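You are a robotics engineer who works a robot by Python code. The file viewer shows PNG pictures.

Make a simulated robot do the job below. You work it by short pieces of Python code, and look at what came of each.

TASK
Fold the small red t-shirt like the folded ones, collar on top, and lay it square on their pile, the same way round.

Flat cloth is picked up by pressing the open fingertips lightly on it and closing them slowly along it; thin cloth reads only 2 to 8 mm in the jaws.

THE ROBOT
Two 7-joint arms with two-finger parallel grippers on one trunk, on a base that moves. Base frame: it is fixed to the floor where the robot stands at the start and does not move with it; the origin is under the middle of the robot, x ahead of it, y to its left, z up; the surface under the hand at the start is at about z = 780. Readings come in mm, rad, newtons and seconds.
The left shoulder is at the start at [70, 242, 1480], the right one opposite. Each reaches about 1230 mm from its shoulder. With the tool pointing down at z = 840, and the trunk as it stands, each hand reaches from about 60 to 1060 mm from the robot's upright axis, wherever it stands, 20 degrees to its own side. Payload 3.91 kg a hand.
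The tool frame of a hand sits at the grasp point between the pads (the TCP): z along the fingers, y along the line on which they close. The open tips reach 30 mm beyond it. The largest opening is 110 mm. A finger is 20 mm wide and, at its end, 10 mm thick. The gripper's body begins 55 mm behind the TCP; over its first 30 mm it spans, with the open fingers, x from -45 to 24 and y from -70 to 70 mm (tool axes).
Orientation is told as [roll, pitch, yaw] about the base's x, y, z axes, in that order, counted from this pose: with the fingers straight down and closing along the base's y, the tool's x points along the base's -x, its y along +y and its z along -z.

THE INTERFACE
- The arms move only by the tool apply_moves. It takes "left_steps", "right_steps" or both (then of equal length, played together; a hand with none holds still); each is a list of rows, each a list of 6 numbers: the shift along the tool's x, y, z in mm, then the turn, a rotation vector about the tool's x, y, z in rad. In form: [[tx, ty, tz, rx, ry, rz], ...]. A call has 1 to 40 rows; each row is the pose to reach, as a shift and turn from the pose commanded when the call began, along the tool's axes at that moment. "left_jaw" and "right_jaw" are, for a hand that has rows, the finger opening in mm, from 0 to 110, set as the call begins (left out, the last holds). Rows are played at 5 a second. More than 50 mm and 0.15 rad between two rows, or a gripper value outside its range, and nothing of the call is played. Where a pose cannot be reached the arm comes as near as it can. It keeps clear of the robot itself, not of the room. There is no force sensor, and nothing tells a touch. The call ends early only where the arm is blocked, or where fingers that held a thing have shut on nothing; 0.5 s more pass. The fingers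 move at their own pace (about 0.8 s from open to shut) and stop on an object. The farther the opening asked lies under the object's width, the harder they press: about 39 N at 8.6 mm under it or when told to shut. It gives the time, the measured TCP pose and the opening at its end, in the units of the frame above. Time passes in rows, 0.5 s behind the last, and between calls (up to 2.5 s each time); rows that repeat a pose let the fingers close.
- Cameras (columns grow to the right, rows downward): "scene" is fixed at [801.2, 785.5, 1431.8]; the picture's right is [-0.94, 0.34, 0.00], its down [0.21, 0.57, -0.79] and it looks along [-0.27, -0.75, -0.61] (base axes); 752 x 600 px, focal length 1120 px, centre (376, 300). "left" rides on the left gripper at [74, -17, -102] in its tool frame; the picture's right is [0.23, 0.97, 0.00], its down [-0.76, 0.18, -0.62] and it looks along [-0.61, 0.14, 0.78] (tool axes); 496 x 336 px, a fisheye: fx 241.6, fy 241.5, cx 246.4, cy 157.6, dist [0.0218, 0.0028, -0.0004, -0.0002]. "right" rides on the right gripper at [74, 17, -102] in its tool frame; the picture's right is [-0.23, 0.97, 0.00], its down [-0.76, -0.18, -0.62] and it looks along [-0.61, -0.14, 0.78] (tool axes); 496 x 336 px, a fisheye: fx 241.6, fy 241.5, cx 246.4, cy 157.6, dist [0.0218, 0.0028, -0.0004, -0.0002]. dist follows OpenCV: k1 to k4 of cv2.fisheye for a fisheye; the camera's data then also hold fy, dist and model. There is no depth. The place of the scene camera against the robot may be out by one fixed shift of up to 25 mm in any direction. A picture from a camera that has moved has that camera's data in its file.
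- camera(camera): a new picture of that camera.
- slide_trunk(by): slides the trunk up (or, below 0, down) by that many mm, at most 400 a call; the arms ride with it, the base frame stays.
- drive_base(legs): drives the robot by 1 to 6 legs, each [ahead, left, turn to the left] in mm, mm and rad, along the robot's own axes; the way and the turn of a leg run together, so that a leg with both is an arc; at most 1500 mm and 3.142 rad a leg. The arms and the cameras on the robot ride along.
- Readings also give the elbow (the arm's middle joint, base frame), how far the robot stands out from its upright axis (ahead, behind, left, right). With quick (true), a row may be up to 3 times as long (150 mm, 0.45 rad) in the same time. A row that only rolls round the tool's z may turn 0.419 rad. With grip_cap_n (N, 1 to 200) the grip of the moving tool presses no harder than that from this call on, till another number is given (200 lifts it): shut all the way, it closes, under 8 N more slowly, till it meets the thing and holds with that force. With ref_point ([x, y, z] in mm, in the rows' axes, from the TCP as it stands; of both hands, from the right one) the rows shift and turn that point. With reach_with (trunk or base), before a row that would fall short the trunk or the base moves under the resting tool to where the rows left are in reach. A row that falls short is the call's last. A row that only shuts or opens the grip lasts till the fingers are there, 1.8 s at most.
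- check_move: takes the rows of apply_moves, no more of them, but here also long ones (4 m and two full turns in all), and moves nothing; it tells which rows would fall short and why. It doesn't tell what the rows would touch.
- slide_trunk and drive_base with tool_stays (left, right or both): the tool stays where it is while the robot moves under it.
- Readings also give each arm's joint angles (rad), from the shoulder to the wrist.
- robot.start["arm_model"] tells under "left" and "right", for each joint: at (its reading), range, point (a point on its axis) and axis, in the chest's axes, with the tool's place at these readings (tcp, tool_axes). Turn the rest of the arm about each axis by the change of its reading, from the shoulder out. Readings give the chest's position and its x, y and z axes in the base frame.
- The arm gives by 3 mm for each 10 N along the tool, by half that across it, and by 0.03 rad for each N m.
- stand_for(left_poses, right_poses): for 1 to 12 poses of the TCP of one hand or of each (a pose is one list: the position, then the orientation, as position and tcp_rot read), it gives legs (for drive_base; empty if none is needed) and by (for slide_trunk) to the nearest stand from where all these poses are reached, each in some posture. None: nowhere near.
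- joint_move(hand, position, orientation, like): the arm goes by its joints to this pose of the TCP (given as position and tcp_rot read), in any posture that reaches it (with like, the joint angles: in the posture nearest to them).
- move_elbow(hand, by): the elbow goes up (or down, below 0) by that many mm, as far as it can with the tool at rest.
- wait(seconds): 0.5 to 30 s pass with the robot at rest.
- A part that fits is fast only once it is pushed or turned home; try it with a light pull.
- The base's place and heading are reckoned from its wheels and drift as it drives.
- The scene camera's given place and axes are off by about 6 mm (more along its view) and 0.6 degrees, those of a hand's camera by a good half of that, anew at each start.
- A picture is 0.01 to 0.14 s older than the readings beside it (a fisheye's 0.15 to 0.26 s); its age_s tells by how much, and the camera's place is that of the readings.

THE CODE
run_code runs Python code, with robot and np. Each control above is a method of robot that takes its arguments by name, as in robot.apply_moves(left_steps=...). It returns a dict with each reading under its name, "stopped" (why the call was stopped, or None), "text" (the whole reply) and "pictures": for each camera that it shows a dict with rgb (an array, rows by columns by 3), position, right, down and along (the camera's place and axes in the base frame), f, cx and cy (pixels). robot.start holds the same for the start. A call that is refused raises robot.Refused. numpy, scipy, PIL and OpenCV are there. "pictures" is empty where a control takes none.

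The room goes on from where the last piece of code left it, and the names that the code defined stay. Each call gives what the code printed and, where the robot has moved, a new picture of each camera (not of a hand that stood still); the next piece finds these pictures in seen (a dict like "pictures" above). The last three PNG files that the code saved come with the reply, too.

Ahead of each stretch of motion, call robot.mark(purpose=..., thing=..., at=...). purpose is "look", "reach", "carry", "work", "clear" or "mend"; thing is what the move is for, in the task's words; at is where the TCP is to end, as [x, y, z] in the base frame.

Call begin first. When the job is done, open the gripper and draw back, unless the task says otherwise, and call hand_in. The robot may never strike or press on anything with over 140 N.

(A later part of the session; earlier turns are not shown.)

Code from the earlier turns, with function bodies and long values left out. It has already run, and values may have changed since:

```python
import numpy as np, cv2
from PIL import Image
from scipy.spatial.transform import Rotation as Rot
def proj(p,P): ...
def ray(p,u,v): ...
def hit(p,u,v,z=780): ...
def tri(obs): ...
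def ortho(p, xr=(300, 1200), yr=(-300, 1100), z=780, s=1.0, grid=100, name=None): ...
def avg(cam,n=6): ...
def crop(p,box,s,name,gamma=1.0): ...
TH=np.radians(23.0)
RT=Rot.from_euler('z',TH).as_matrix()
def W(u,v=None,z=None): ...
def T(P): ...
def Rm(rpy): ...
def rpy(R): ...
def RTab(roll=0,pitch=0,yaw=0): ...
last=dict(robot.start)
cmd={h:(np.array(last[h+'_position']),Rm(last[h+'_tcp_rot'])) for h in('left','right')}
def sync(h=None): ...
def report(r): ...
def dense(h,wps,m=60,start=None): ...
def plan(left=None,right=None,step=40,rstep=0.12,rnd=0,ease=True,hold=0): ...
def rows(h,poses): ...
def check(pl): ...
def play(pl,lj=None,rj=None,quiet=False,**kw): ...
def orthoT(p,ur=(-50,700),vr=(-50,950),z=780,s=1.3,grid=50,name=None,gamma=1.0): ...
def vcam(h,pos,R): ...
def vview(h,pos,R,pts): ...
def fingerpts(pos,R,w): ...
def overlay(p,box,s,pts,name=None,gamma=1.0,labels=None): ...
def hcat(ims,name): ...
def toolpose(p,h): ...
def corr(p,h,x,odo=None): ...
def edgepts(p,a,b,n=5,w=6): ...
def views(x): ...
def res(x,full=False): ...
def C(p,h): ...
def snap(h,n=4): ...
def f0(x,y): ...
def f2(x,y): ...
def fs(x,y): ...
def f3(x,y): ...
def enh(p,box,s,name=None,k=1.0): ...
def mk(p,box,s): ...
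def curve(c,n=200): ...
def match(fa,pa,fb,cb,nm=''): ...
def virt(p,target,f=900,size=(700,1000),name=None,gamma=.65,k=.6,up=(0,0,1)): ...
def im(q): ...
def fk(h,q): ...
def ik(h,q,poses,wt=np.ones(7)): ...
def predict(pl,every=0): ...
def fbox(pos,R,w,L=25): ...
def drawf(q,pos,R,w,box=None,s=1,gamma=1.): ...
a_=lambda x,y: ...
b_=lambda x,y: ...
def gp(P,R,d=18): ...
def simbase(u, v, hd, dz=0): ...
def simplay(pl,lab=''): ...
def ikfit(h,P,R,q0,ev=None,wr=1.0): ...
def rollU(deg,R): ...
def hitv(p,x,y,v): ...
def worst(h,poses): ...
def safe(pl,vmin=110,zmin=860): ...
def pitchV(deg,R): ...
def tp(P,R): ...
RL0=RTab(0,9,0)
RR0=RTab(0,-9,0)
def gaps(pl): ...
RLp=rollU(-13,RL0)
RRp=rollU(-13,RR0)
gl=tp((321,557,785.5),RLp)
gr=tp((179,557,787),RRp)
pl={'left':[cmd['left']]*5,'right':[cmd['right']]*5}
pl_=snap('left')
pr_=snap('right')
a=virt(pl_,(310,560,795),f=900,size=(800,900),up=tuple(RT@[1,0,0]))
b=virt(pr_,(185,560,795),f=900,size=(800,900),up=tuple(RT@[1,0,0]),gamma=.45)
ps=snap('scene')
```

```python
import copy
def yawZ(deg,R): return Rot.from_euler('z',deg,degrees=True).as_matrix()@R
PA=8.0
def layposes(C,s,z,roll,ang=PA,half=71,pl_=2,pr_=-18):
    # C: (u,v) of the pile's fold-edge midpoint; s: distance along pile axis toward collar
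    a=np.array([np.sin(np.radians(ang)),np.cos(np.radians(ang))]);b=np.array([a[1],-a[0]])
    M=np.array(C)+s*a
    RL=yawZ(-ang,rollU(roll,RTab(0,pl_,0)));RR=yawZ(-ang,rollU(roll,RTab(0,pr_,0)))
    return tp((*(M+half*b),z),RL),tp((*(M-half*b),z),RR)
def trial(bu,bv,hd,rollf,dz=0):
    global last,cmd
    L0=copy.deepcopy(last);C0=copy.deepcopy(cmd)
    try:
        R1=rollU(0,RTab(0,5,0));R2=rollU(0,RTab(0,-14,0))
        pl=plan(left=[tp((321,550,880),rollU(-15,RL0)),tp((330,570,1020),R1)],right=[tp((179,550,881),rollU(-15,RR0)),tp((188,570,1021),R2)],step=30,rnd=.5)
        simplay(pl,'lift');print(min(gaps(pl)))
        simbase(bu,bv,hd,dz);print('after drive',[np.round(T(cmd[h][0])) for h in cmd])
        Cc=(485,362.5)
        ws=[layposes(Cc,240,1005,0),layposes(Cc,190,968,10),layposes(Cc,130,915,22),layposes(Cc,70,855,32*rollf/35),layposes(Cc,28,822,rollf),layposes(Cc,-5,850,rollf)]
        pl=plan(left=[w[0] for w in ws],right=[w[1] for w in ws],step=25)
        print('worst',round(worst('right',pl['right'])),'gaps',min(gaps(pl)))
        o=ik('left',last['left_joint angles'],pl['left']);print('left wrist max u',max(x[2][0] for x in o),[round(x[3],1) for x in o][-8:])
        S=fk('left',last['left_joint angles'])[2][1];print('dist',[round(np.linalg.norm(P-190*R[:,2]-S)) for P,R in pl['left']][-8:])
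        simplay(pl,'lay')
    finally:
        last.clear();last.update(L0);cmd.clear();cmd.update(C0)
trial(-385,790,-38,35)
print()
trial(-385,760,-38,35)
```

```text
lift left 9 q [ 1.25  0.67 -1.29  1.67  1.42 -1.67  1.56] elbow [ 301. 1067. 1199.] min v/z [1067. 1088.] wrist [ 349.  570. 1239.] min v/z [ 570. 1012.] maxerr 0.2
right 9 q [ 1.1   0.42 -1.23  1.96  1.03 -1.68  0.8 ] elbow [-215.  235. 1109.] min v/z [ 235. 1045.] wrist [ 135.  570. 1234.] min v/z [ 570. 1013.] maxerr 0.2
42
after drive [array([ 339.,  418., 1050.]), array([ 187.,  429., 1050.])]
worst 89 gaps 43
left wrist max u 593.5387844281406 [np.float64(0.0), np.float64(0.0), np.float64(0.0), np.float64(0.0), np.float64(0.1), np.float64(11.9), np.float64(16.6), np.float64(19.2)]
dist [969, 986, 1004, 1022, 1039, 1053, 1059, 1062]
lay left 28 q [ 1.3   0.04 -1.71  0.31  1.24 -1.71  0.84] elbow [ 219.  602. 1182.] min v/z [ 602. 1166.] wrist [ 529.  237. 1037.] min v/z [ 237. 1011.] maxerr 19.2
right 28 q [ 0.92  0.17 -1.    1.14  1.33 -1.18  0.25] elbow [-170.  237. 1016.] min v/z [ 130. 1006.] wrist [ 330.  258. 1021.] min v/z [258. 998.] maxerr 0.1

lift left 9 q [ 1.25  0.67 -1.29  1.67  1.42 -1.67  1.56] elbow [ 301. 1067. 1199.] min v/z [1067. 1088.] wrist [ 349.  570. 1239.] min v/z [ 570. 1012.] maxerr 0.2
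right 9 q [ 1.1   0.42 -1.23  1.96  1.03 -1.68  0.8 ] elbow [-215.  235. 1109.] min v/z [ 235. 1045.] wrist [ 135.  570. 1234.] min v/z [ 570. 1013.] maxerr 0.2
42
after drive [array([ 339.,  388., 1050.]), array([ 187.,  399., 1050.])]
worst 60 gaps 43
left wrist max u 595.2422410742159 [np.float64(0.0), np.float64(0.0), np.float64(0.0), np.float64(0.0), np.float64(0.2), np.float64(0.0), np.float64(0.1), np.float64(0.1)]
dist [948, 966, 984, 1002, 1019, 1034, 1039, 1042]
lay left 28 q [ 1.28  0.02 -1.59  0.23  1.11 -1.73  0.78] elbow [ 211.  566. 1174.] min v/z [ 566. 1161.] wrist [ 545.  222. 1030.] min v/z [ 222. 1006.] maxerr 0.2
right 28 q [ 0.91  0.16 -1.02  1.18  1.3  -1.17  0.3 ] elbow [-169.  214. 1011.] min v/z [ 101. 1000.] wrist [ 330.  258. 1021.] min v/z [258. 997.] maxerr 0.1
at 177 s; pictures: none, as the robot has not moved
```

```python
print(robot.start['stands out'],T([0,0,0]),np.degrees(TH))
def shoulders(bu,bv,hd,dz):
    x,y,th=last['robot x, y, heading'];P=W(bu,bv,0);th2=TH+np.radians(hd);Q=Rot.from_euler('z',th2-th).as_matrix();b=np.array([x,y,0])
    return Q,b,P+[0,0,dz]
def laypath(rollf=28,pl_=-3,pr_=-22,Cc=(485,362.5),ang=7):
    k=dict(ang=ang,pl_=pl_,pr_=pr_)
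    return [layposes(Cc,238,1000,0,**k),layposes(Cc,190,965,8,**k),layposes(Cc,130,912,17,**k),layposes(Cc,70,855,rollf-3,**k),layposes(Cc,28,823,rollf,**k),layposes(Cc,8,850,rollf,**k)]
def evalstand(bu,bv,hd,dz,ws):
    Q,b,P=shoulders(bu,bv,hd,dz);out=[]
    for i,h in enumerate(('left','right')):
        pts=fk(h,last[h+'_joint angles'])[2];S=Q@(pts[1]-b)+P;a=np.linalg.norm(pts[3]-pts[1]);bb=np.linalg.norm(pts[5]-pts[3])
        ds=[];m=1e9
        for w in ws:
            Pp,R=w[i];Wr=Pp-190*R[:,2];d=np.linalg.norm(Wr-S);n=(Wr-S)/d;x=(a*a-bb*bb+d*d)/(2*d);rad=np.sqrt(max(a*a-x*x,0));nv=(n@RT)[1]
            m=min(m,T(S+n*x)[1]-rad*np.sqrt(1-nv*nv));ds.append(d)
        out+= [round(max(ds))]
    return out+[round(m)]
ws=laypath()
for bu in(-417,-400,-385):
  for hd in(-34,-38,-45,-52):
    print(bu,hd,[(bv,evalstand(bu,bv,hd,0,ws)) for bv in(760,790,820,850)])
```

```text
[830.0, 270.0, 840.0, 320.0] [-507.884  413.302    0.   ] 23.0
-417 -34 [(760, [1043, 905, 144]), (790, [1062, 912, 167]), (820, [1082, 920, 191]), (850, [1102, 929, 216])]
-417 -38 [(760, [1027, 922, 161]), (790, [1046, 929, 185]), (820, [1066, 937, 209]), (850, [1086, 946, 235])]
-417 -45 [(760, [999, 950, 196]), (790, [1018, 958, 221]), (820, [1037, 966, 247]), (850, [1057, 975, 275])]
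-417 -52 [(760, [972, 978, 237]), (790, [991, 986, 263]), (820, [1010, 995, 292]), (850, [1030, 1004, 323])]
-400 -34 [(760, [1031, 890, 131]), (790, [1050, 897, 154]), (820, [1070, 905, 178]), (850, [1091, 915, 204])]
-400 -38 [(760, [1015, 906, 148]), (790, [1034, 914, 171]), (820, [1054, 922, 196]), (850, [1074, 931, 221])]
-400 -45 [(760, [986, 935, 181]), (790, [1006, 942, 205]), (820, [1025, 951, 231]), (850, [1045, 960, 258])]
-400 -52 [(760, [960, 963, 218]), (790, [979, 971, 244]), (820, [998, 979, 272]), (850, [1018, 989, 301])]
-385 -34 [(760, [1020, 876, 121]), (790, [1040, 884, 144]), (820, [1060, 892, 168]), (850, [1081, 901, 193])]
-385 -38 [(760, [1004, 893, 137]), (790, [1023, 900, 160]), (820, [1043, 909, 185]), (850, [1064, 918, 210])]
-385 -45 [(760, [976, 921, 168]), (790, [995, 929, 192]), (820, [1015, 938, 218]), (850, [1035, 947, 244])]
-385 -52 [(760, [949, 949, 204]), (790, [968, 957, 229]), (820, [987, 966, 256]), (850, [1008, 976, 285])]
at 177 s; pictures: none, as the robot has not moved
```

```python
def carrypl():
    e=layposes((485-25,362.5),245,1022,0,ang=7,pl_=-3,pr_=-22)
    R1=rollU(-8,RTab(0,5,0));R2=rollU(-8,RTab(0,-14,0))
    return plan(left=[tp((321,552,840),rollU(-15,RL0)),tp((321,545,930),rollU(-12,RL0)),tp((335,555,1012),R1),tp((440,585,1028),yawZ(-3,rollU(-3,RTab(0,1,0)))),e[0]],
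                right=[tp((179,552,841),rollU(-15,RR0)),tp((179,545,931),rollU(-12,RR0)),tp((193,555,1013),R2),tp((298,592,1029),yawZ(-3,rollU(-3,RTab(0,-18,0)))),e[1]],step=26,rnd=.7)
def trial2(bu,bv,hd):
    L0=copy.deepcopy(last);C0=copy.deepcopy(cmd)
    try:
        pl=carrypl();print('worst',round(worst('right',pl['right'])),min(gaps(pl)));simplay(pl,'carry')
        x,y,th=last['robot x, y, heading'];b0=T([x,y,0]);h0=np.degrees(th-TH);keep=copy.deepcopy(cmd)
        for f in np.linspace(0,1,9)[1:]:
            u_,v_,h_=b0[0]+f*(bu-b0[0]),b0[1]+f*(bv-b0[1]),h0+f*(hd-h0)
            simbase(u_,v_,h_);last['robot x, y, heading']=[*W(u_,v_,0)[:2],TH+np.radians(h_)];cmd.update(keep)
            for h in cmd: last[h+'_joint angles']=ik(h,last[h+'_joint angles'],[cmd[h]])[-1][0]
        print('after drive worst',round(worst('right',[cmd['right']])))
        ws=laypath();pl=plan(left=[w[0] for w in ws],right=[w[1] for w in ws],step=25)
        print('worst',round(worst('right',pl['right'])),'gaps',min(gaps(pl)))
        from scipy.spatial.distance import cdist
        oL=ik('left',last['left_joint angles'],pl['left']);oR=ik('right',last['right_joint angles'],pl['right'])
        seg=lambda a,b:np.linspace(a,b,20)
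        print('left wrist max u',max(x[2][0] for x in oL),'forearm gap',min(cdist(seg(a[1],a[2]),seg(b[1],b[2])).min() for a,b in zip(oL,oR)))
        simplay(pl,'lay')
    finally:
        last.clear();last.update(L0);cmd.clear();cmd.update(C0)
    # emulate in the controller
    Q,b,P=shoulders(bu,bv,hd,0)
    inv=lambda w:(Q.T@(w[0]-P)+b,Q.T@w[1])
    c=carrypl();ws=laypath()
    pe=plan(left=[c['left'][i] for i in(5,10,-1)]+[inv(w[0]) for w in ws],right=[c['right'][i] for i in(5,10,-1)]+[inv(w[1]) for w in ws],step=45)
    check(pe)
trial2(-412,770,-45)
```

```text
worst 208 36
carry left 19 q [ 1.33  0.62 -1.31  1.21  1.31 -1.58  1.02] elbow [ 308. 1037. 1232.] min v/z [1037. 1087.] wrist [ 549.  598. 1242.] min v/z [ 587. 1009.] maxerr 0.1
right 19 q [ 1.19  0.08 -1.25  1.42  0.87 -1.5   0.74] elbow [ -76.  357. 1137.] min v/z [ 238. 1045.] wrist [ 338.  624. 1226.] min v/z [ 586. 1011.] maxerr 0.2
after drive worst 311
worst 199 gaps 36
left wrist max u 572.6651657986561 forearm gap 169.22013660702197
lay left 16 q [ 1.26  0.4  -1.5   0.71  1.11 -1.69  0.98] elbow [ 280.  672. 1176.] min v/z [ 672. 1164.] wrist [ 532.  261. 1044.] min v/z [ 261. 1018.] maxerr 0.2
right 16 q [ 0.97 -0.03 -1.11  1.03  1.19 -1.12  0.25] elbow [-178.  263. 1036.] min v/z [ 263. 1026.] wrist [ 322.  294. 1030.] min v/z [ 294. 1004.] maxerr 0.2
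25 rows: every row is in reach
at 177 s; pictures: scene
```

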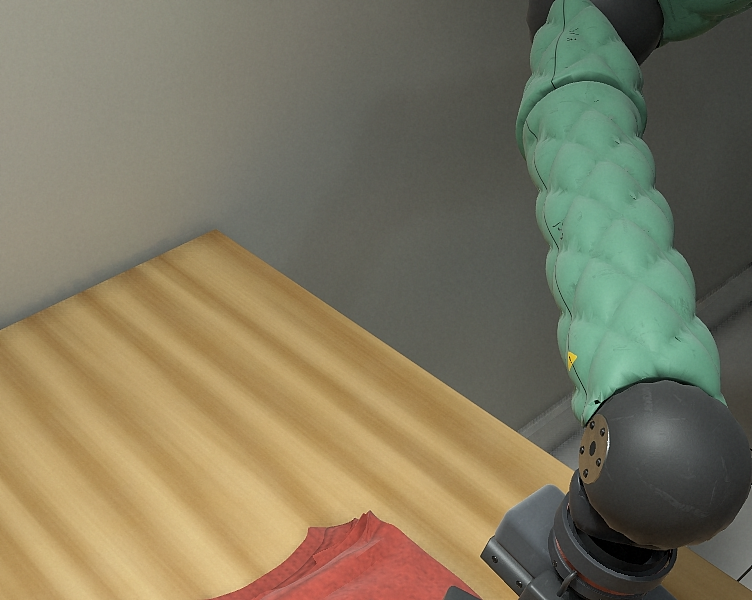

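```python
R1=rollU(-5,RTab(0,5,0));R2=rollU(-5,RTab(0,-14,0))
pl=plan(left=[tp((321,552,840),rollU(-15,RL0)),tp((321,545,930),rollU(-12,RL0)),tp((326,555,1020),R1)],
        right=[tp((179,552,841),rollU(-15,RR0)),tp((179,545,931),rollU(-12,RR0)),tp((184,555,1022),R2)],step=22,rnd=.7)
safe(pl);print(gaps(pl))
robot.mark(purpose='carry',thing='small red t-shirt',at=[float(x) for x in pl['left'][-1][0]])
r=play(pl)
pl_=snap('left');pr_=snap('right')
hcat([Image.fromarray(pl_['rgb']).resize((992,672),Image.BICUBIC),Image.fromarray(pr_['rgb']).resize((992,672),Image.BICUBIC)],'h.png')
```

```text
left 12 q [ 1.23  0.67 -1.27  1.69  1.41 -1.6   1.55] elbow [ 299. 1070. 1192.] min v/z [1070. 1087.] wrist [ 345.  574. 1238.] min v/z [ 574. 1008.] maxerr 0.1
right 12 q [ 1.13  0.42 -1.26  1.98  0.99 -1.72  0.79] elbow [-215.  230. 1120.] min v/z [ 230. 1044.] wrist [ 131.  574. 1235.] min v/z [ 574. 1009.] maxerr 0.1
worst-case right elbow v 196
12 rows: every row is in reach
[42, 42, 42, 42, 42, 42, 42, 43, 43, 43, 44, 44]
t=180.4 stopped=None
 left: T[ 328.9  556.8 1048.8] rpyT[-5.1  5.3 -0.5] w=8.7 err=[ 0.3 -0.8 -1. ] elbowT[ 302. 1077. 1196.] q=[ 1.24  0.68 -1.27  1.72  1.41 -1.6   1.58]
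 right: T[ 177.6  557.2 1049. ] rpyT[ -5.4 -14.    1.2] w=7.3 err=[ 0.9 -0.3 -2. ] elbowT[-218.  229. 1123.] q=[ 1.13  0.44 -1.26  2.    0.98 -1.74  0.81]
at 181 s; pictures: scene, right, left, h.png
```

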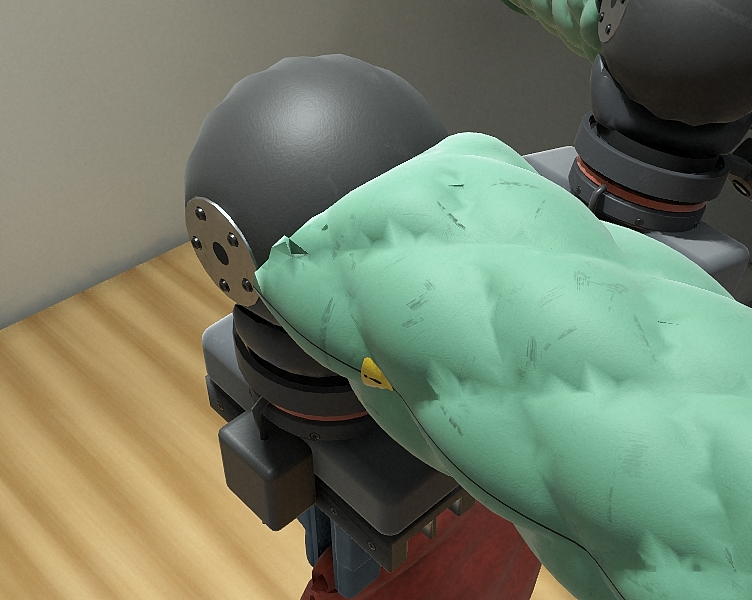

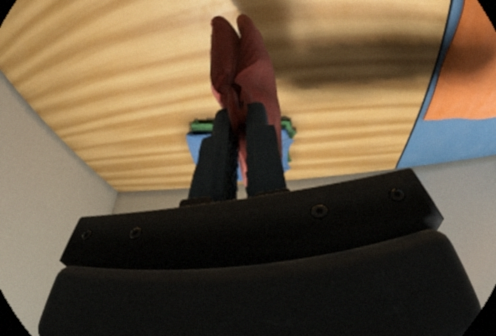

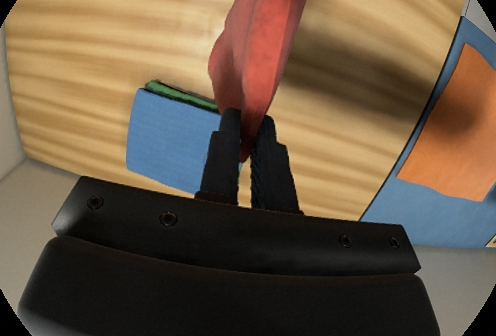

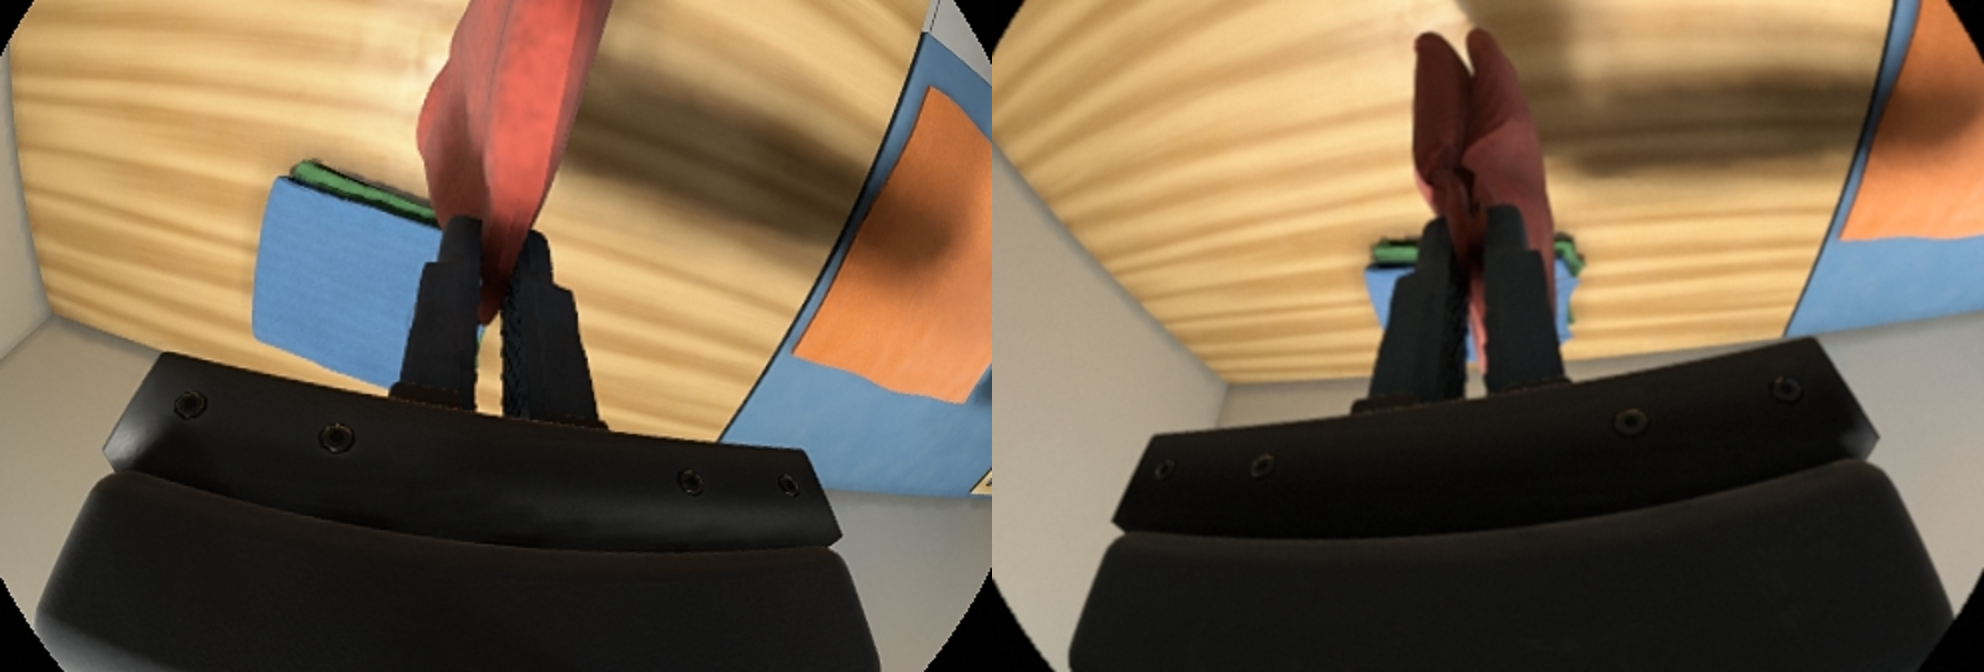

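```python
hcat([orthoT(pl_,(300,720),(280,680),805,2.2,50,None,.7),orthoT(pr_,(300,720),(280,680),805,2.2,50,None,.7)],'o.png')
pA=pl_;pAr=pr_
hcat([orthoT(pl_,(450,760),(-50,950),779,1.0,50,None,.7),orthoT(pr_,(450,760),(-50,950),779,1.0,50,None,.7)],'o2.png')
a=virt(pl_,(300,560,900),f=700,size=(800,900),up=tuple(RT@[1,0,0]))
b=virt(pr_,(185,560,920),f=900,size=(800,900),up=tuple(RT@[1,0,0]),gamma=.45)
hcat([Image.fromarray(a['rgb']),Image.fromarray(b['rgb'])],'z.png')
```

```text
at 181 s; pictures: o.png, o2.png, z.png
```

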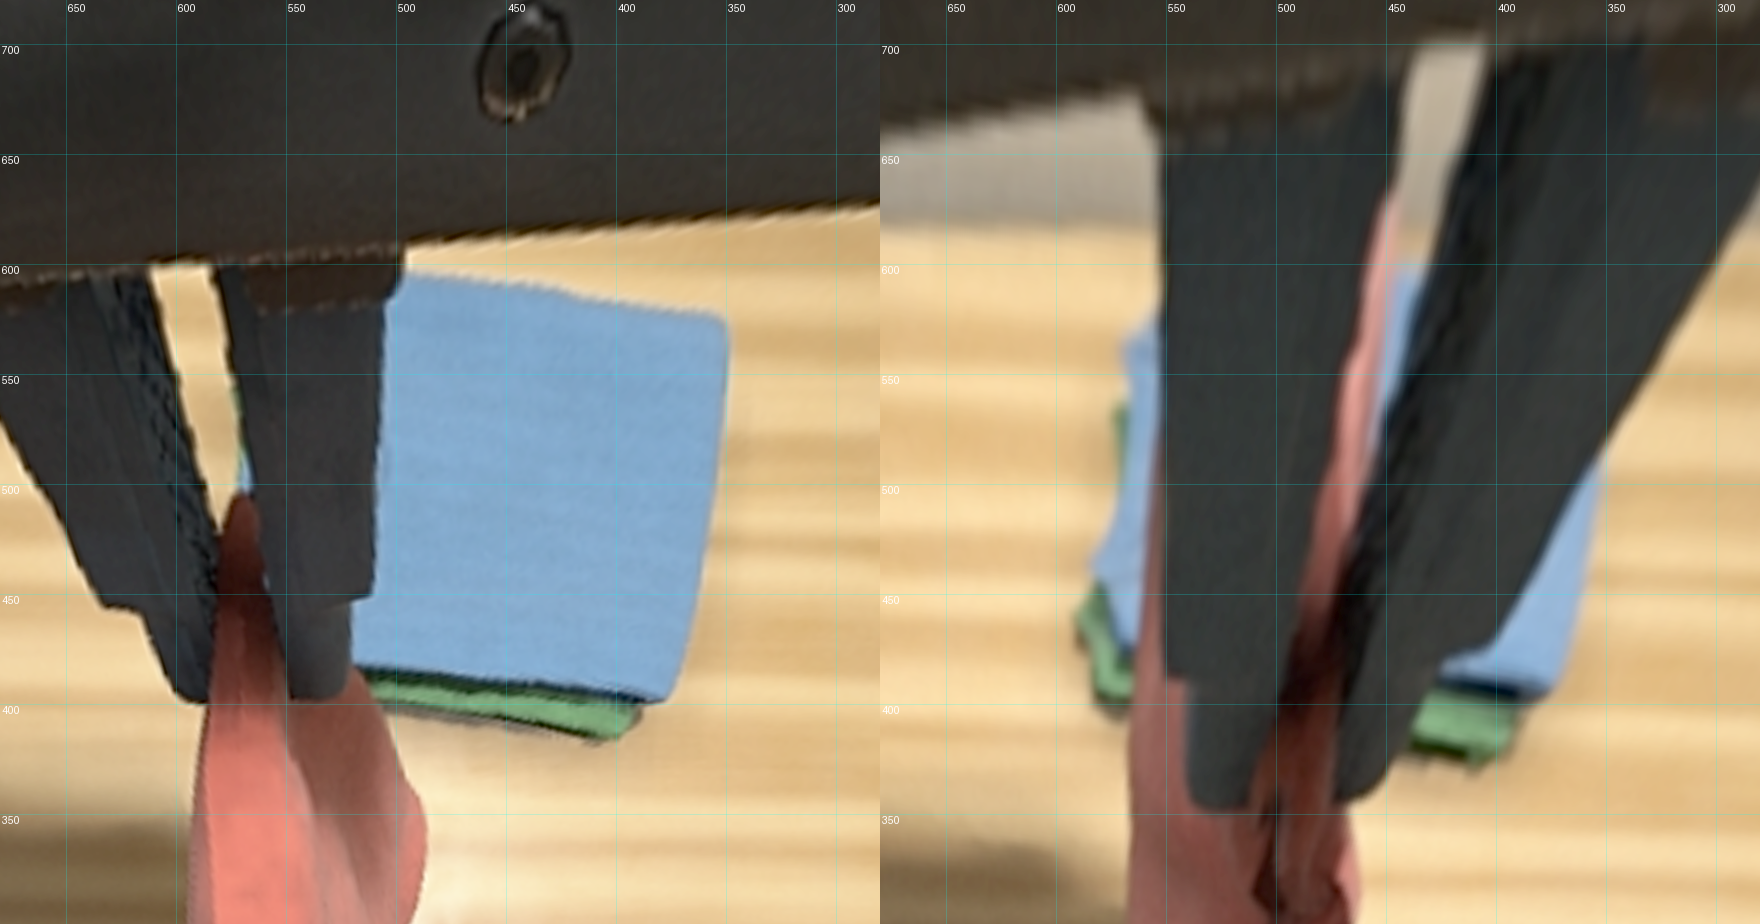

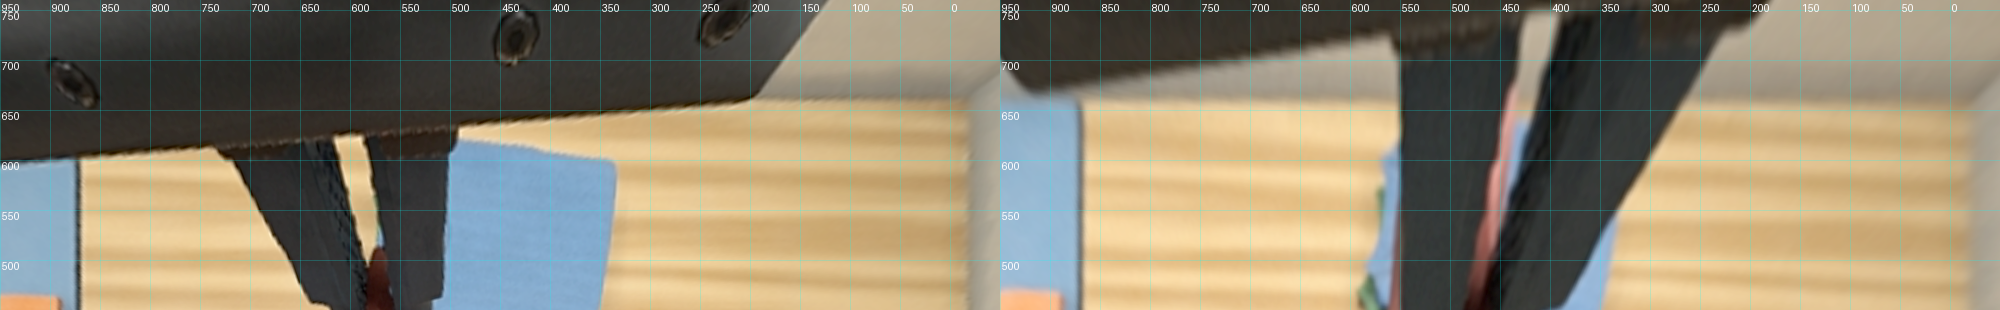

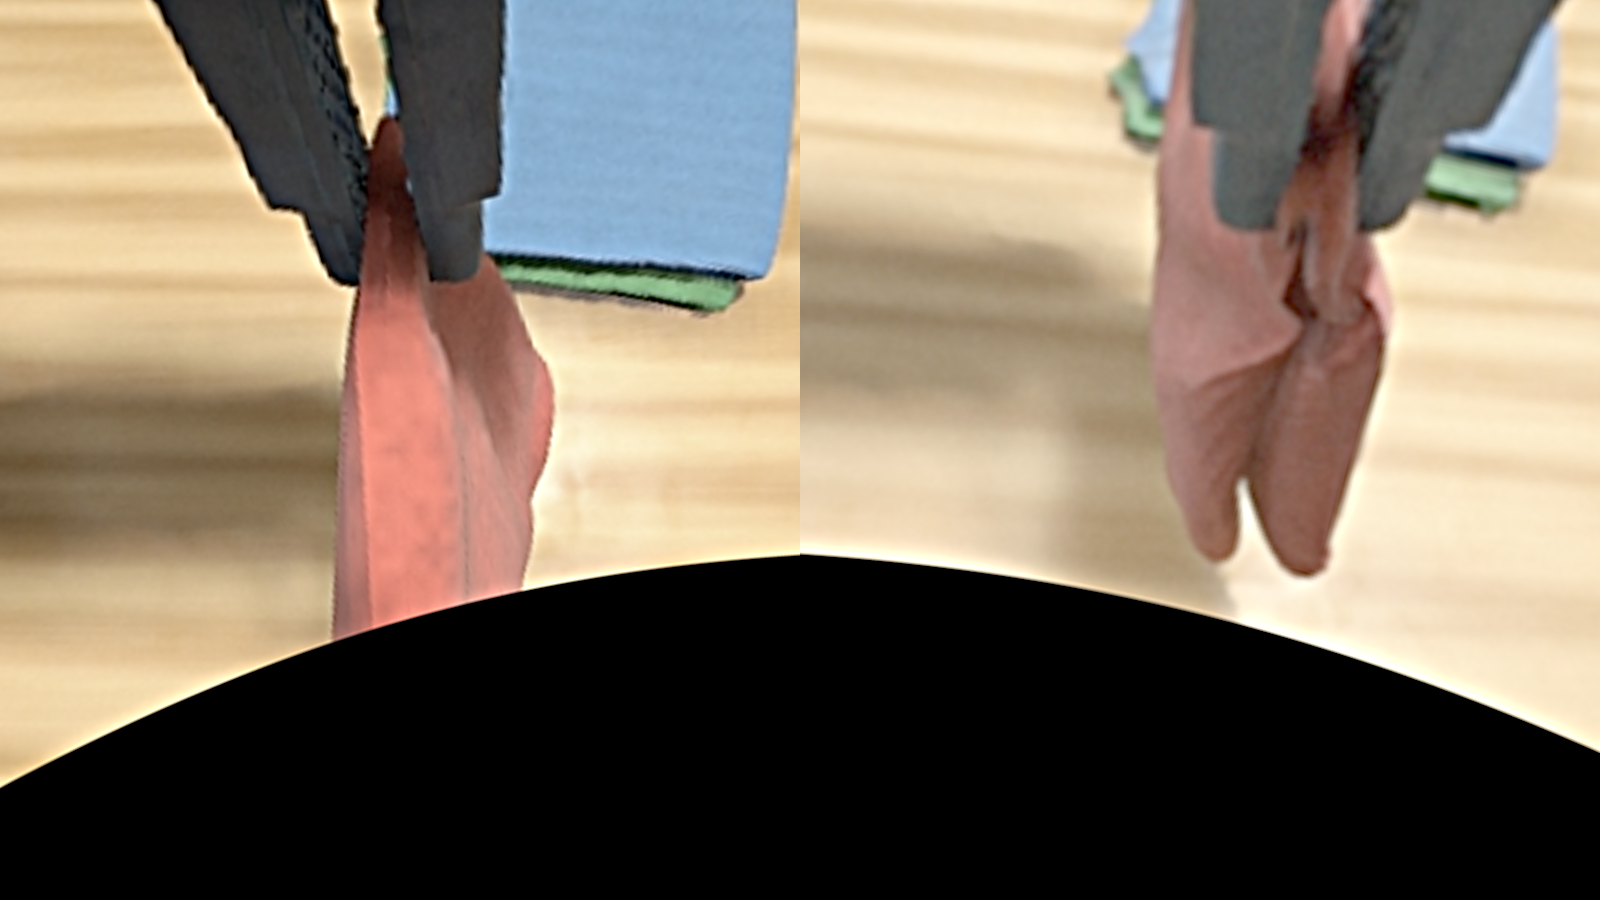

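```python
e=layposes((487-18,362.5),248,1020,0,ang=7,pl_=-3,pr_=-22)
pl=plan(left=[tp((440,580,1028),yawZ(-3,rollU(-3,RTab(0,1,0)))),e[0]],
        right=[tp((298,587,1030),yawZ(-3,rollU(-3,RTab(0,-18,0)))),(e[1][0]+[0,0,1],e[1][1])],step=28,rnd=.7)
safe(pl);print(gaps(pl))
robot.mark(purpose='carry',thing='small red t-shirt',at=[float(x) for x in pl['left'][-1][0]])
r=play(pl)
pl_=snap('left');pr_=snap('right');pB,pBr=pl_,pr_
hcat([orthoT(pl_,(300,720),(280,680),805,2.2,50,None,.7),orthoT(pr_,(300,720),(280,680),805,2.2,50,None,.7)],'o.png')
```

```text
left 10 q [ 1.34  0.63 -1.32  1.19  1.31 -1.57  1.  ] elbow [ 311. 1036. 1233.] min v/z [1036. 1197.] wrist [ 558.  601. 1240.] min v/z [ 576. 1240.] maxerr 0.0
right 10 q [ 1.19  0.06 -1.25  1.39  0.87 -1.49  0.74] elbow [ -69.  363. 1138.] min v/z [ 235. 1119.] wrist [ 347.  627. 1225.] min v/z [ 577. 1225.] maxerr 0.2
worst-case right elbow v 200
10 rows: every row is in reach
[44, 43, 42, 41, 40, 39, 38, 37, 36, 36]
t=184.1 stopped=None
 left: T[ 568.3  599.1 1048.7] rpyT[-0.2 -3.1 -7.2] w=8.5 err=[ 0.1 -1.1 -1.3] elbowT[ 312. 1049. 1238.] q=[ 1.35  0.64 -1.33  1.24  1.31 -1.57  1.03]
 right: T[ 418.8  618.1 1047.2] rpyT[ -0.1 -22.2  -6.8] w=7.3 err=[ 1.2 -0.6 -1.6] elbowT[ -76.  359. 1140.] q=[ 1.19  0.08 -1.24  1.44  0.87 -1.5   0.76]
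at 184 s; pictures: scene, right, left, o.png
```

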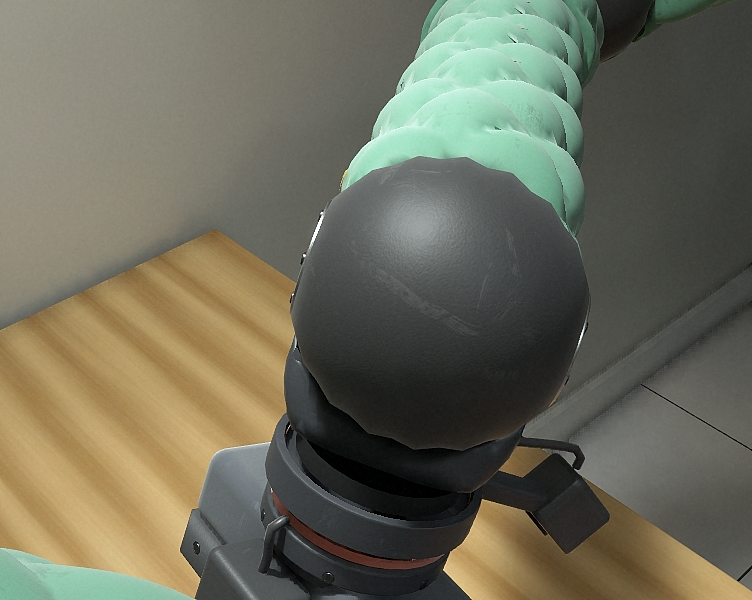

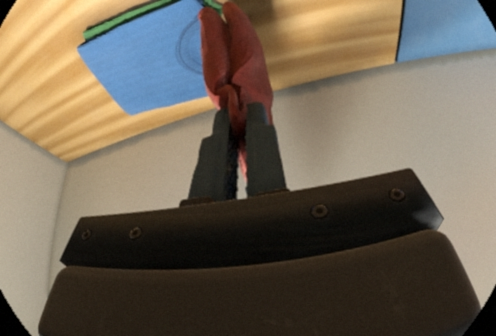

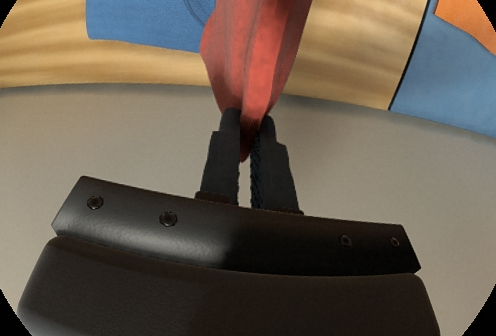

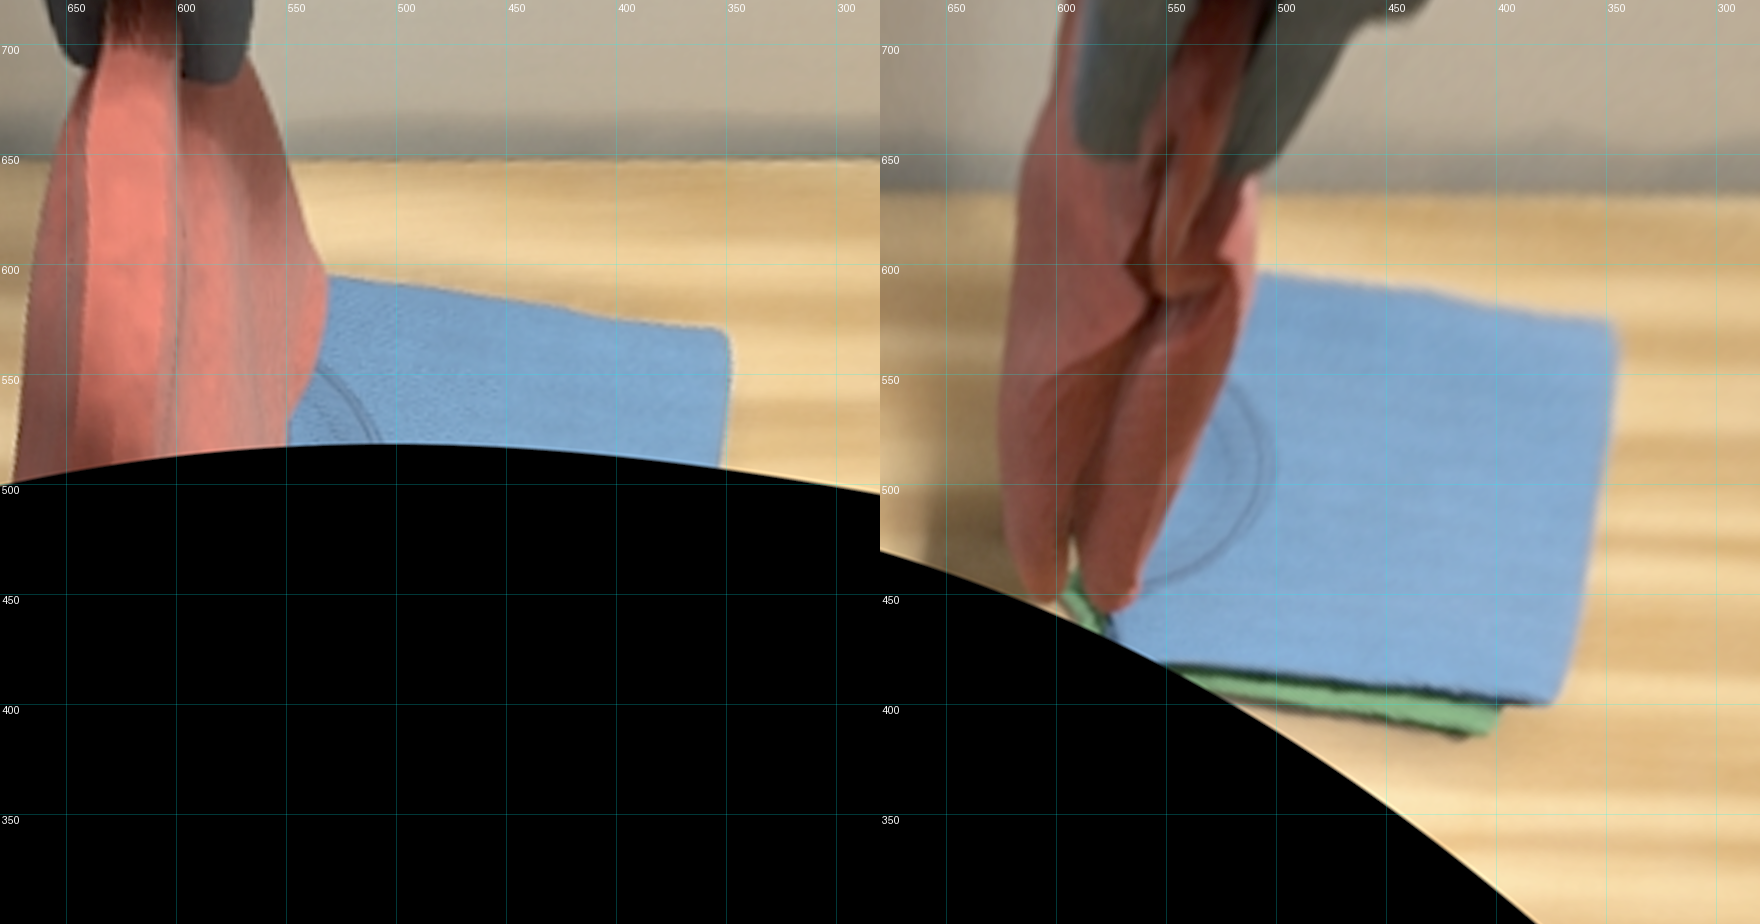

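```python
x,y,th=last['robot x, y, heading'];b0=T([x,y,0]);turn=TH+np.radians(-44.5)-th
d=Rot.from_euler('z',-(th+turn/2)).as_matrix()@RT@np.array([-414-b0[0],772-b0[1],0])
print(b0,d,turn)
robot.mark(purpose='carry',thing='small red t-shirt',at=[float(v) for v in cmd['left'][0]])
r=robot.drive_base(legs=[[float(d[0]),float(d[1]),float(turn)]],tool_stays='both')
print(r['text'][:400])
report(r);sync()
x,y,th=last['robot x, y, heading'];print(T([x,y,0]),np.degrees(th-TH))
pl_=snap('left');pr_=snap('right');pC,pCr=pl_,pr_
hcat([orthoT(pl_,(300,720),(280,680),805,2.2,50,None,.7),orthoT(pr_,(300,720),(280,680),805,2.2,50,None,.7)],'o.png')
```

```text
[-416.734  887.807    0.   ] [ 75.214 -88.1     0.   ] -0.18724578917878082
time: 187.3
left_position: [916.8, 596.6, 1048.4]
left_tcp_rot: [0.002, -0.054, 0.277]
left_gripper_width: 8.5
left_joint angles: [1.251, 1.114, -1.278, 1.541, 1.374, -1.539, 1.058]
left_elbow: [512.0, 914.0, 1255.0]
right_position: [771.8, 555.2, 1047.3]
right_tcp_rot: [0.002, -0.384, 0.283]
right_gripper_width: 7.3
right_joint angles: [1.189, -0.265, -1.33, 1.29, 0.829, -1.497, 0.789]
right_elbo
t=187.3 stopped=None
 left: T[ 569.1  604.3 1048.4] rpyT[ 0.1 -3.1 -7.1] w=8.5 err=[ 1.   4.1 -1.6] elbowT[ 321. 1055. 1255.] q=[ 1.25  1.11 -1.28  1.54  1.37 -1.54  1.06]
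 right: T[ 419.5  622.8 1047.3] rpyT[  0.1 -22.   -6.8] w=7.3 err=[ 1.9  4.1 -1.5] elbowT[ -66.  345. 1147.] q=[ 1.19 -0.26 -1.33  1.29  0.83 -1.5   0.79]
[-412.734  775.409    0.   ] -44.256734199353545
at 187 s; pictures: scene, right, left, o.png
```

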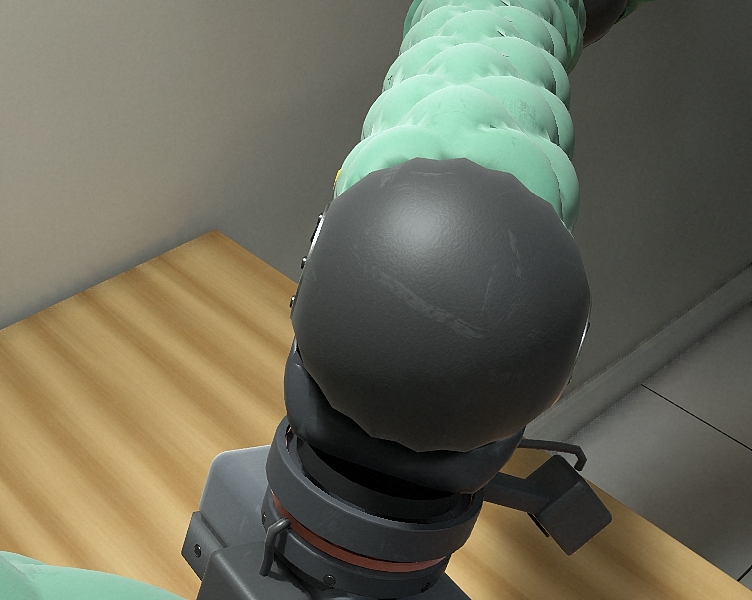

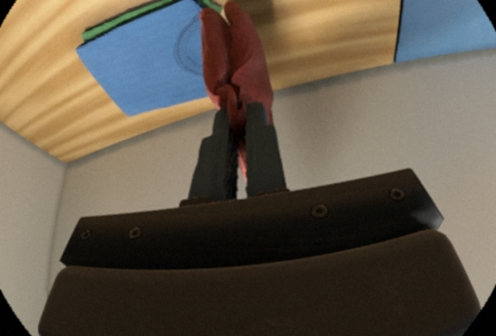

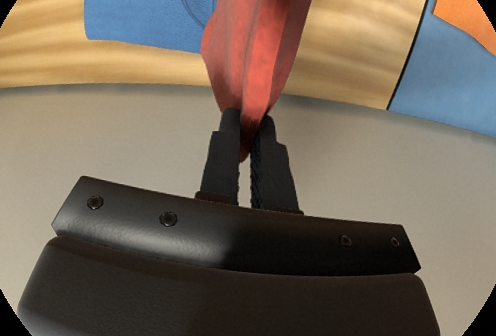

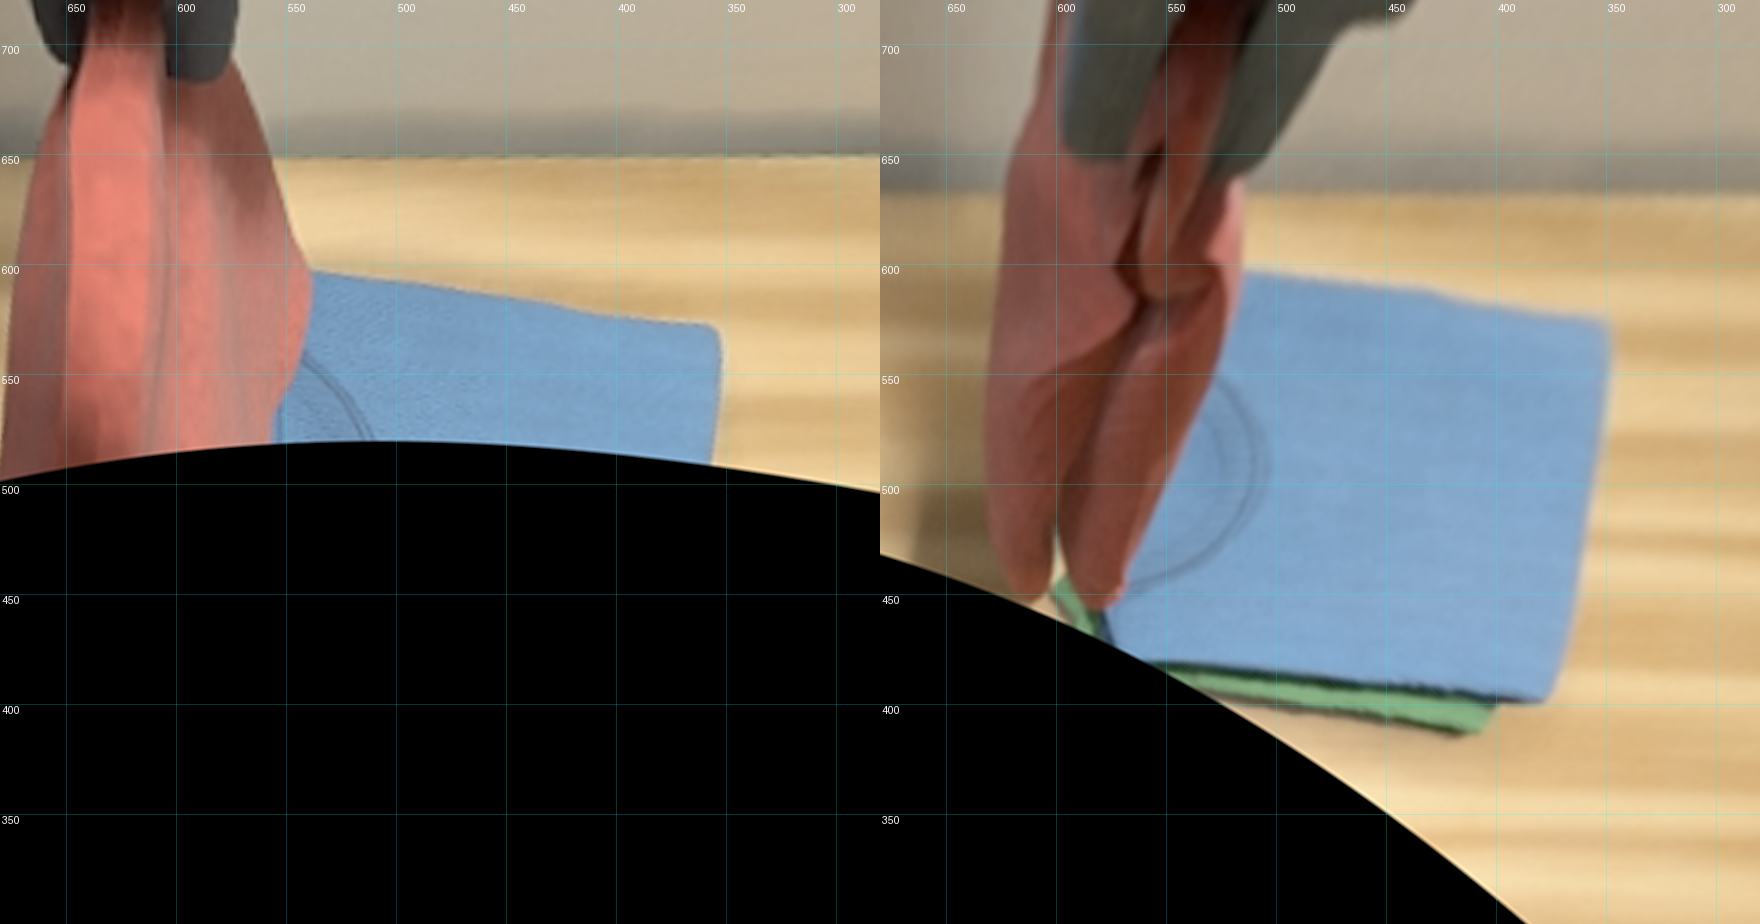

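```python
def tip(h): return T(np.array(last[h+'_position'])+30*Rm(last[h+'_tcp_rot'])[:,2])
print(tip('left'),tip('right'),T(pl_['position']),T(pr_['position']))
def onsphere(p,uv,h,L):
    c=T(p['position']);d=np.array([*uv,805.])-c;ts=np.linspace(.5,1.1,600);P=c+ts[:,None]*d
    return np.round(P[np.argmin(abs(np.linalg.norm(P-tip(h),axis=1)-L))])
for L in(160,170,178):
    print(L,'near shoulder',onsphere(pr_,(447,611),'right',L),'near hem',onsphere(pr_,(442,580),'right',L),'far hem?',onsphere(pl_,(595,539),'left',L))
a=virt(pl_,(560,600,900),f=800,size=(800,900),up=tuple(RT@[1,0,0]))
b=virt(pr_,(440,610,900),f=900,size=(800,900),up=tuple(RT@[1,0,0]),gamma=.45)
hcat([Image.fromarray(a['rgb']),Image.fromarray(b['rgb'])],'z.png')
```

```text
[ 570.759  604.111 1018.444] [ 430.662  621.531 1019.485] [ 488.644  597.619 1142.097] [ 321.247  652.39  1111.445]
160 near shoulder [425. 618. 860.] near hem [419. 594. 862.] far hem? [575. 550. 868.]
170 near shoulder [429. 617. 850.] near hem [423. 591. 852.] far hem? [578. 548. 858.]
178 near shoulder [432. 616. 842.] near hem [426. 589. 844.] far hem? [581. 547. 850.]
at 187 s; pictures: z.png
```

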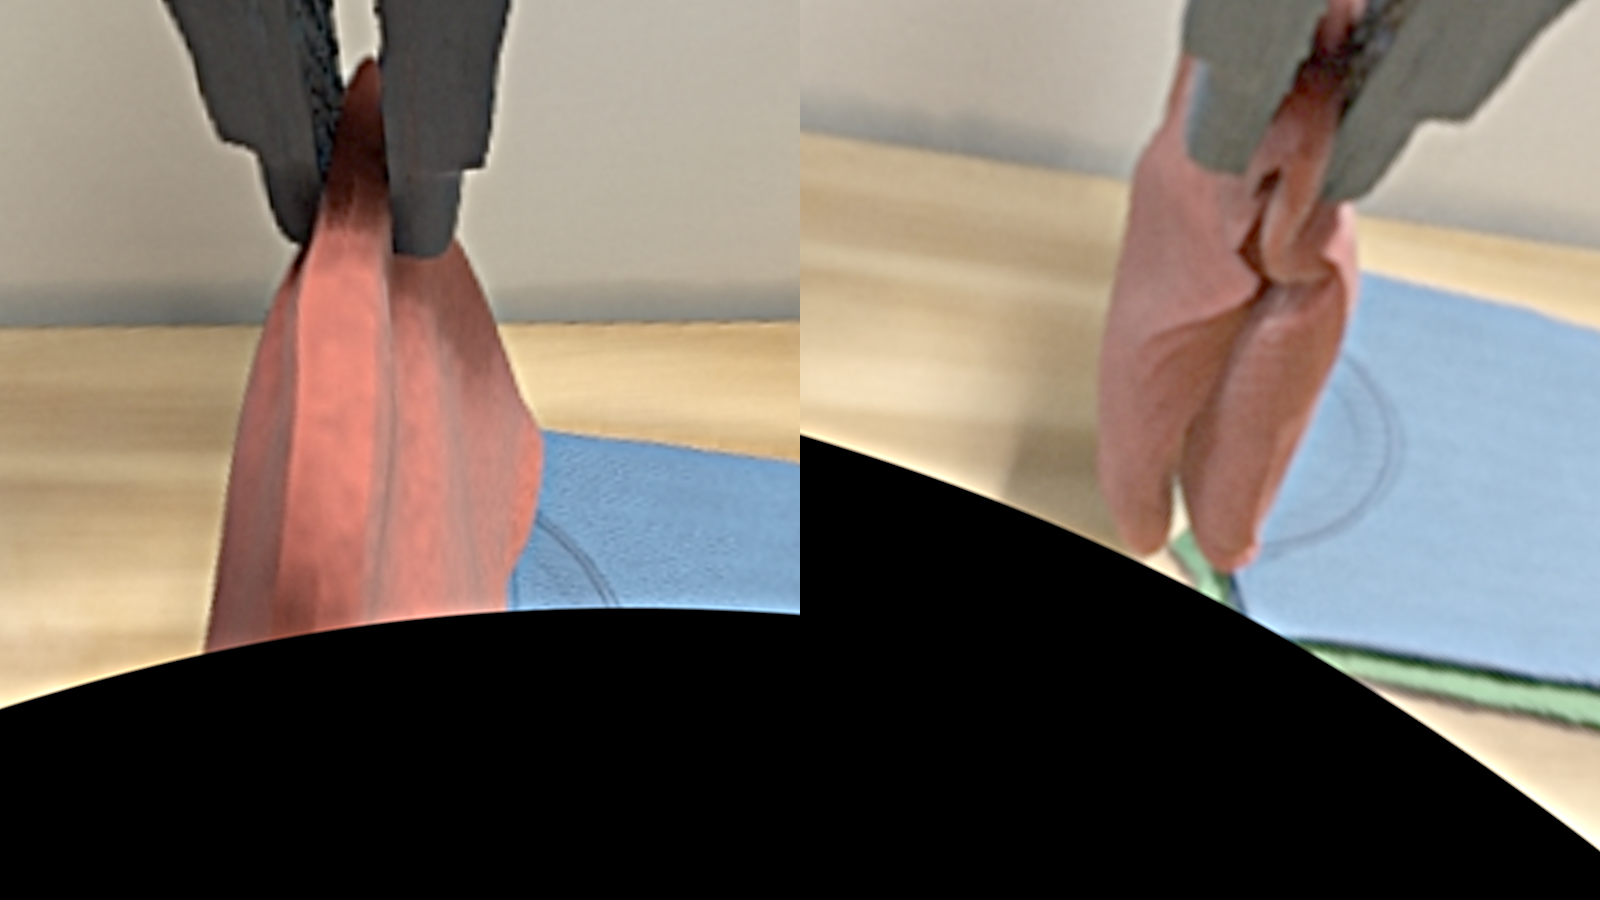

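```python
def LP(s,z,roll,pl_,pr_,lat=0,ang=7.3,half=71,Cc=(486,365),dirn=6.8):
    a=np.array([np.sin(np.radians(dirn)),np.cos(np.radians(dirn))]);b=np.array([np.cos(np.radians(ang)),-np.sin(np.radians(ang))])
    M=np.array(Cc)+s*a+lat*b
    RL=yawZ(-ang,rollU(roll,RTab(0,pl_,0)));RR=yawZ(-ang,rollU(roll,RTab(0,pr_,0)))
    return tp((*(M+half*b),z+1),RL),tp((*(M-(half+.5)*b),z+2),RR)
w1=[LP(274,978,5,-3,-22,-4),LP(258,962,9,-3,-22,-3),LP(215,959,13,-2,-21,-3),LP(170,944,16,-1,-19,-2),LP(135,921,19,0,-18,-2)]
w2=[LP(70,862,25,2,-16,-1),LP(30,824,28,3,-16,0),LP(10,860,28,3,-16,0)]
pf=plan(left=[w[0] for w in w1+w2],right=[w[1] for w in w1+w2],step=20,rnd=.6)
safe(pf);print(gaps(pf))
pl=plan(left=[w[0] for w in w1],right=[w[1] for w in w1],step=16,rnd=.6)
safe(pl)
print(max(T(P+R@np.array([x,y,z]))[0] for P,R in pl['left'] for x in(-45,24) for y in(-70,70) for z in(-55,-85,-110)))
robot.mark(purpose='carry',thing='small red t-shirt onto the pile',at=[float(x) for x in w2[1][0][0]])
r=play(pl)
pl_=snap('left');pr_=snap('right');pD,pDr=pl_,pr_
hcat([Image.fromarray(pl_['rgb']).resize((992,672),Image.BICUBIC),Image.fromarray(pr_['rgb']).resize((992,672),Image.BICUBIC)],'h.png')
hcat([orthoT(pl_,(300,720),(280,680),808,2.2,50,None,.7),orthoT(pr_,(300,720),(280,680),808,2.2,50,None,.7)],'o.png')
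```

```text
left 21 q [ 1.28  0.33 -1.5   0.56  1.18 -1.74  0.91] elbow [ 268.  651. 1181.] min v/z [ 651. 1168.] wrist [ 556.  262. 1055.] min v/z [ 262. 1030.] maxerr 0.2
right 21 q [ 1.   -0.05 -1.08  0.98  1.23 -1.23  0.23] elbow [-157.  274. 1053.] min v/z [ 274. 1042.] wrist [ 344.  293. 1049.] min v/z [ 293. 1023.] maxerr 0.1
worst-case right elbow v 214
21 rows: every row is in reach
[35, 36, 36, 36, 37, 37, 37, 37, 37, 37, 38, 39, 39, 40, 40, 41, 42, 43, 43, 43, 43]
left 14 q [ 1.27  0.74 -1.42  1.15  1.22 -1.72  1.05] elbow [ 337.  860. 1208.] min v/z [ 860. 1208.] wrist [ 561.  419. 1130.] min v/z [ 419. 1130.] maxerr 0.1
right 14 q [ 1.04 -0.13 -1.19  1.15  1.04 -1.28  0.53] elbow [-123.  303. 1073.] min v/z [ 303. 1073.] wrist [ 353.  449. 1121.] min v/z [ 449. 1121.] maxerr 0.2
worst-case right elbow v 248
14 rows: every row is in reach
632.1822631088539
t=192.4 stopped=None
 left: T[568.7 480.2 950.2] rpyT[18.9  0.  -7.2] w=8.2 err=[-0.5 -0.4 -0.2] elbowT[ 334.  872. 1211.] q=[ 1.26  0.76 -1.4   1.2   1.22 -1.73  1.07]
 right: T[417.9 498.5 949.5] rpyT[ 19.9 -16.9 -13.5] w=7.2 err=[-0.8 -1.8 -0.5] elbowT[-132.  297. 1070.] q=[ 1.03 -0.11 -1.18  1.2   1.02 -1.3   0.55]
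at 193 s; pictures: scene, right, left, h.png, o.png
```

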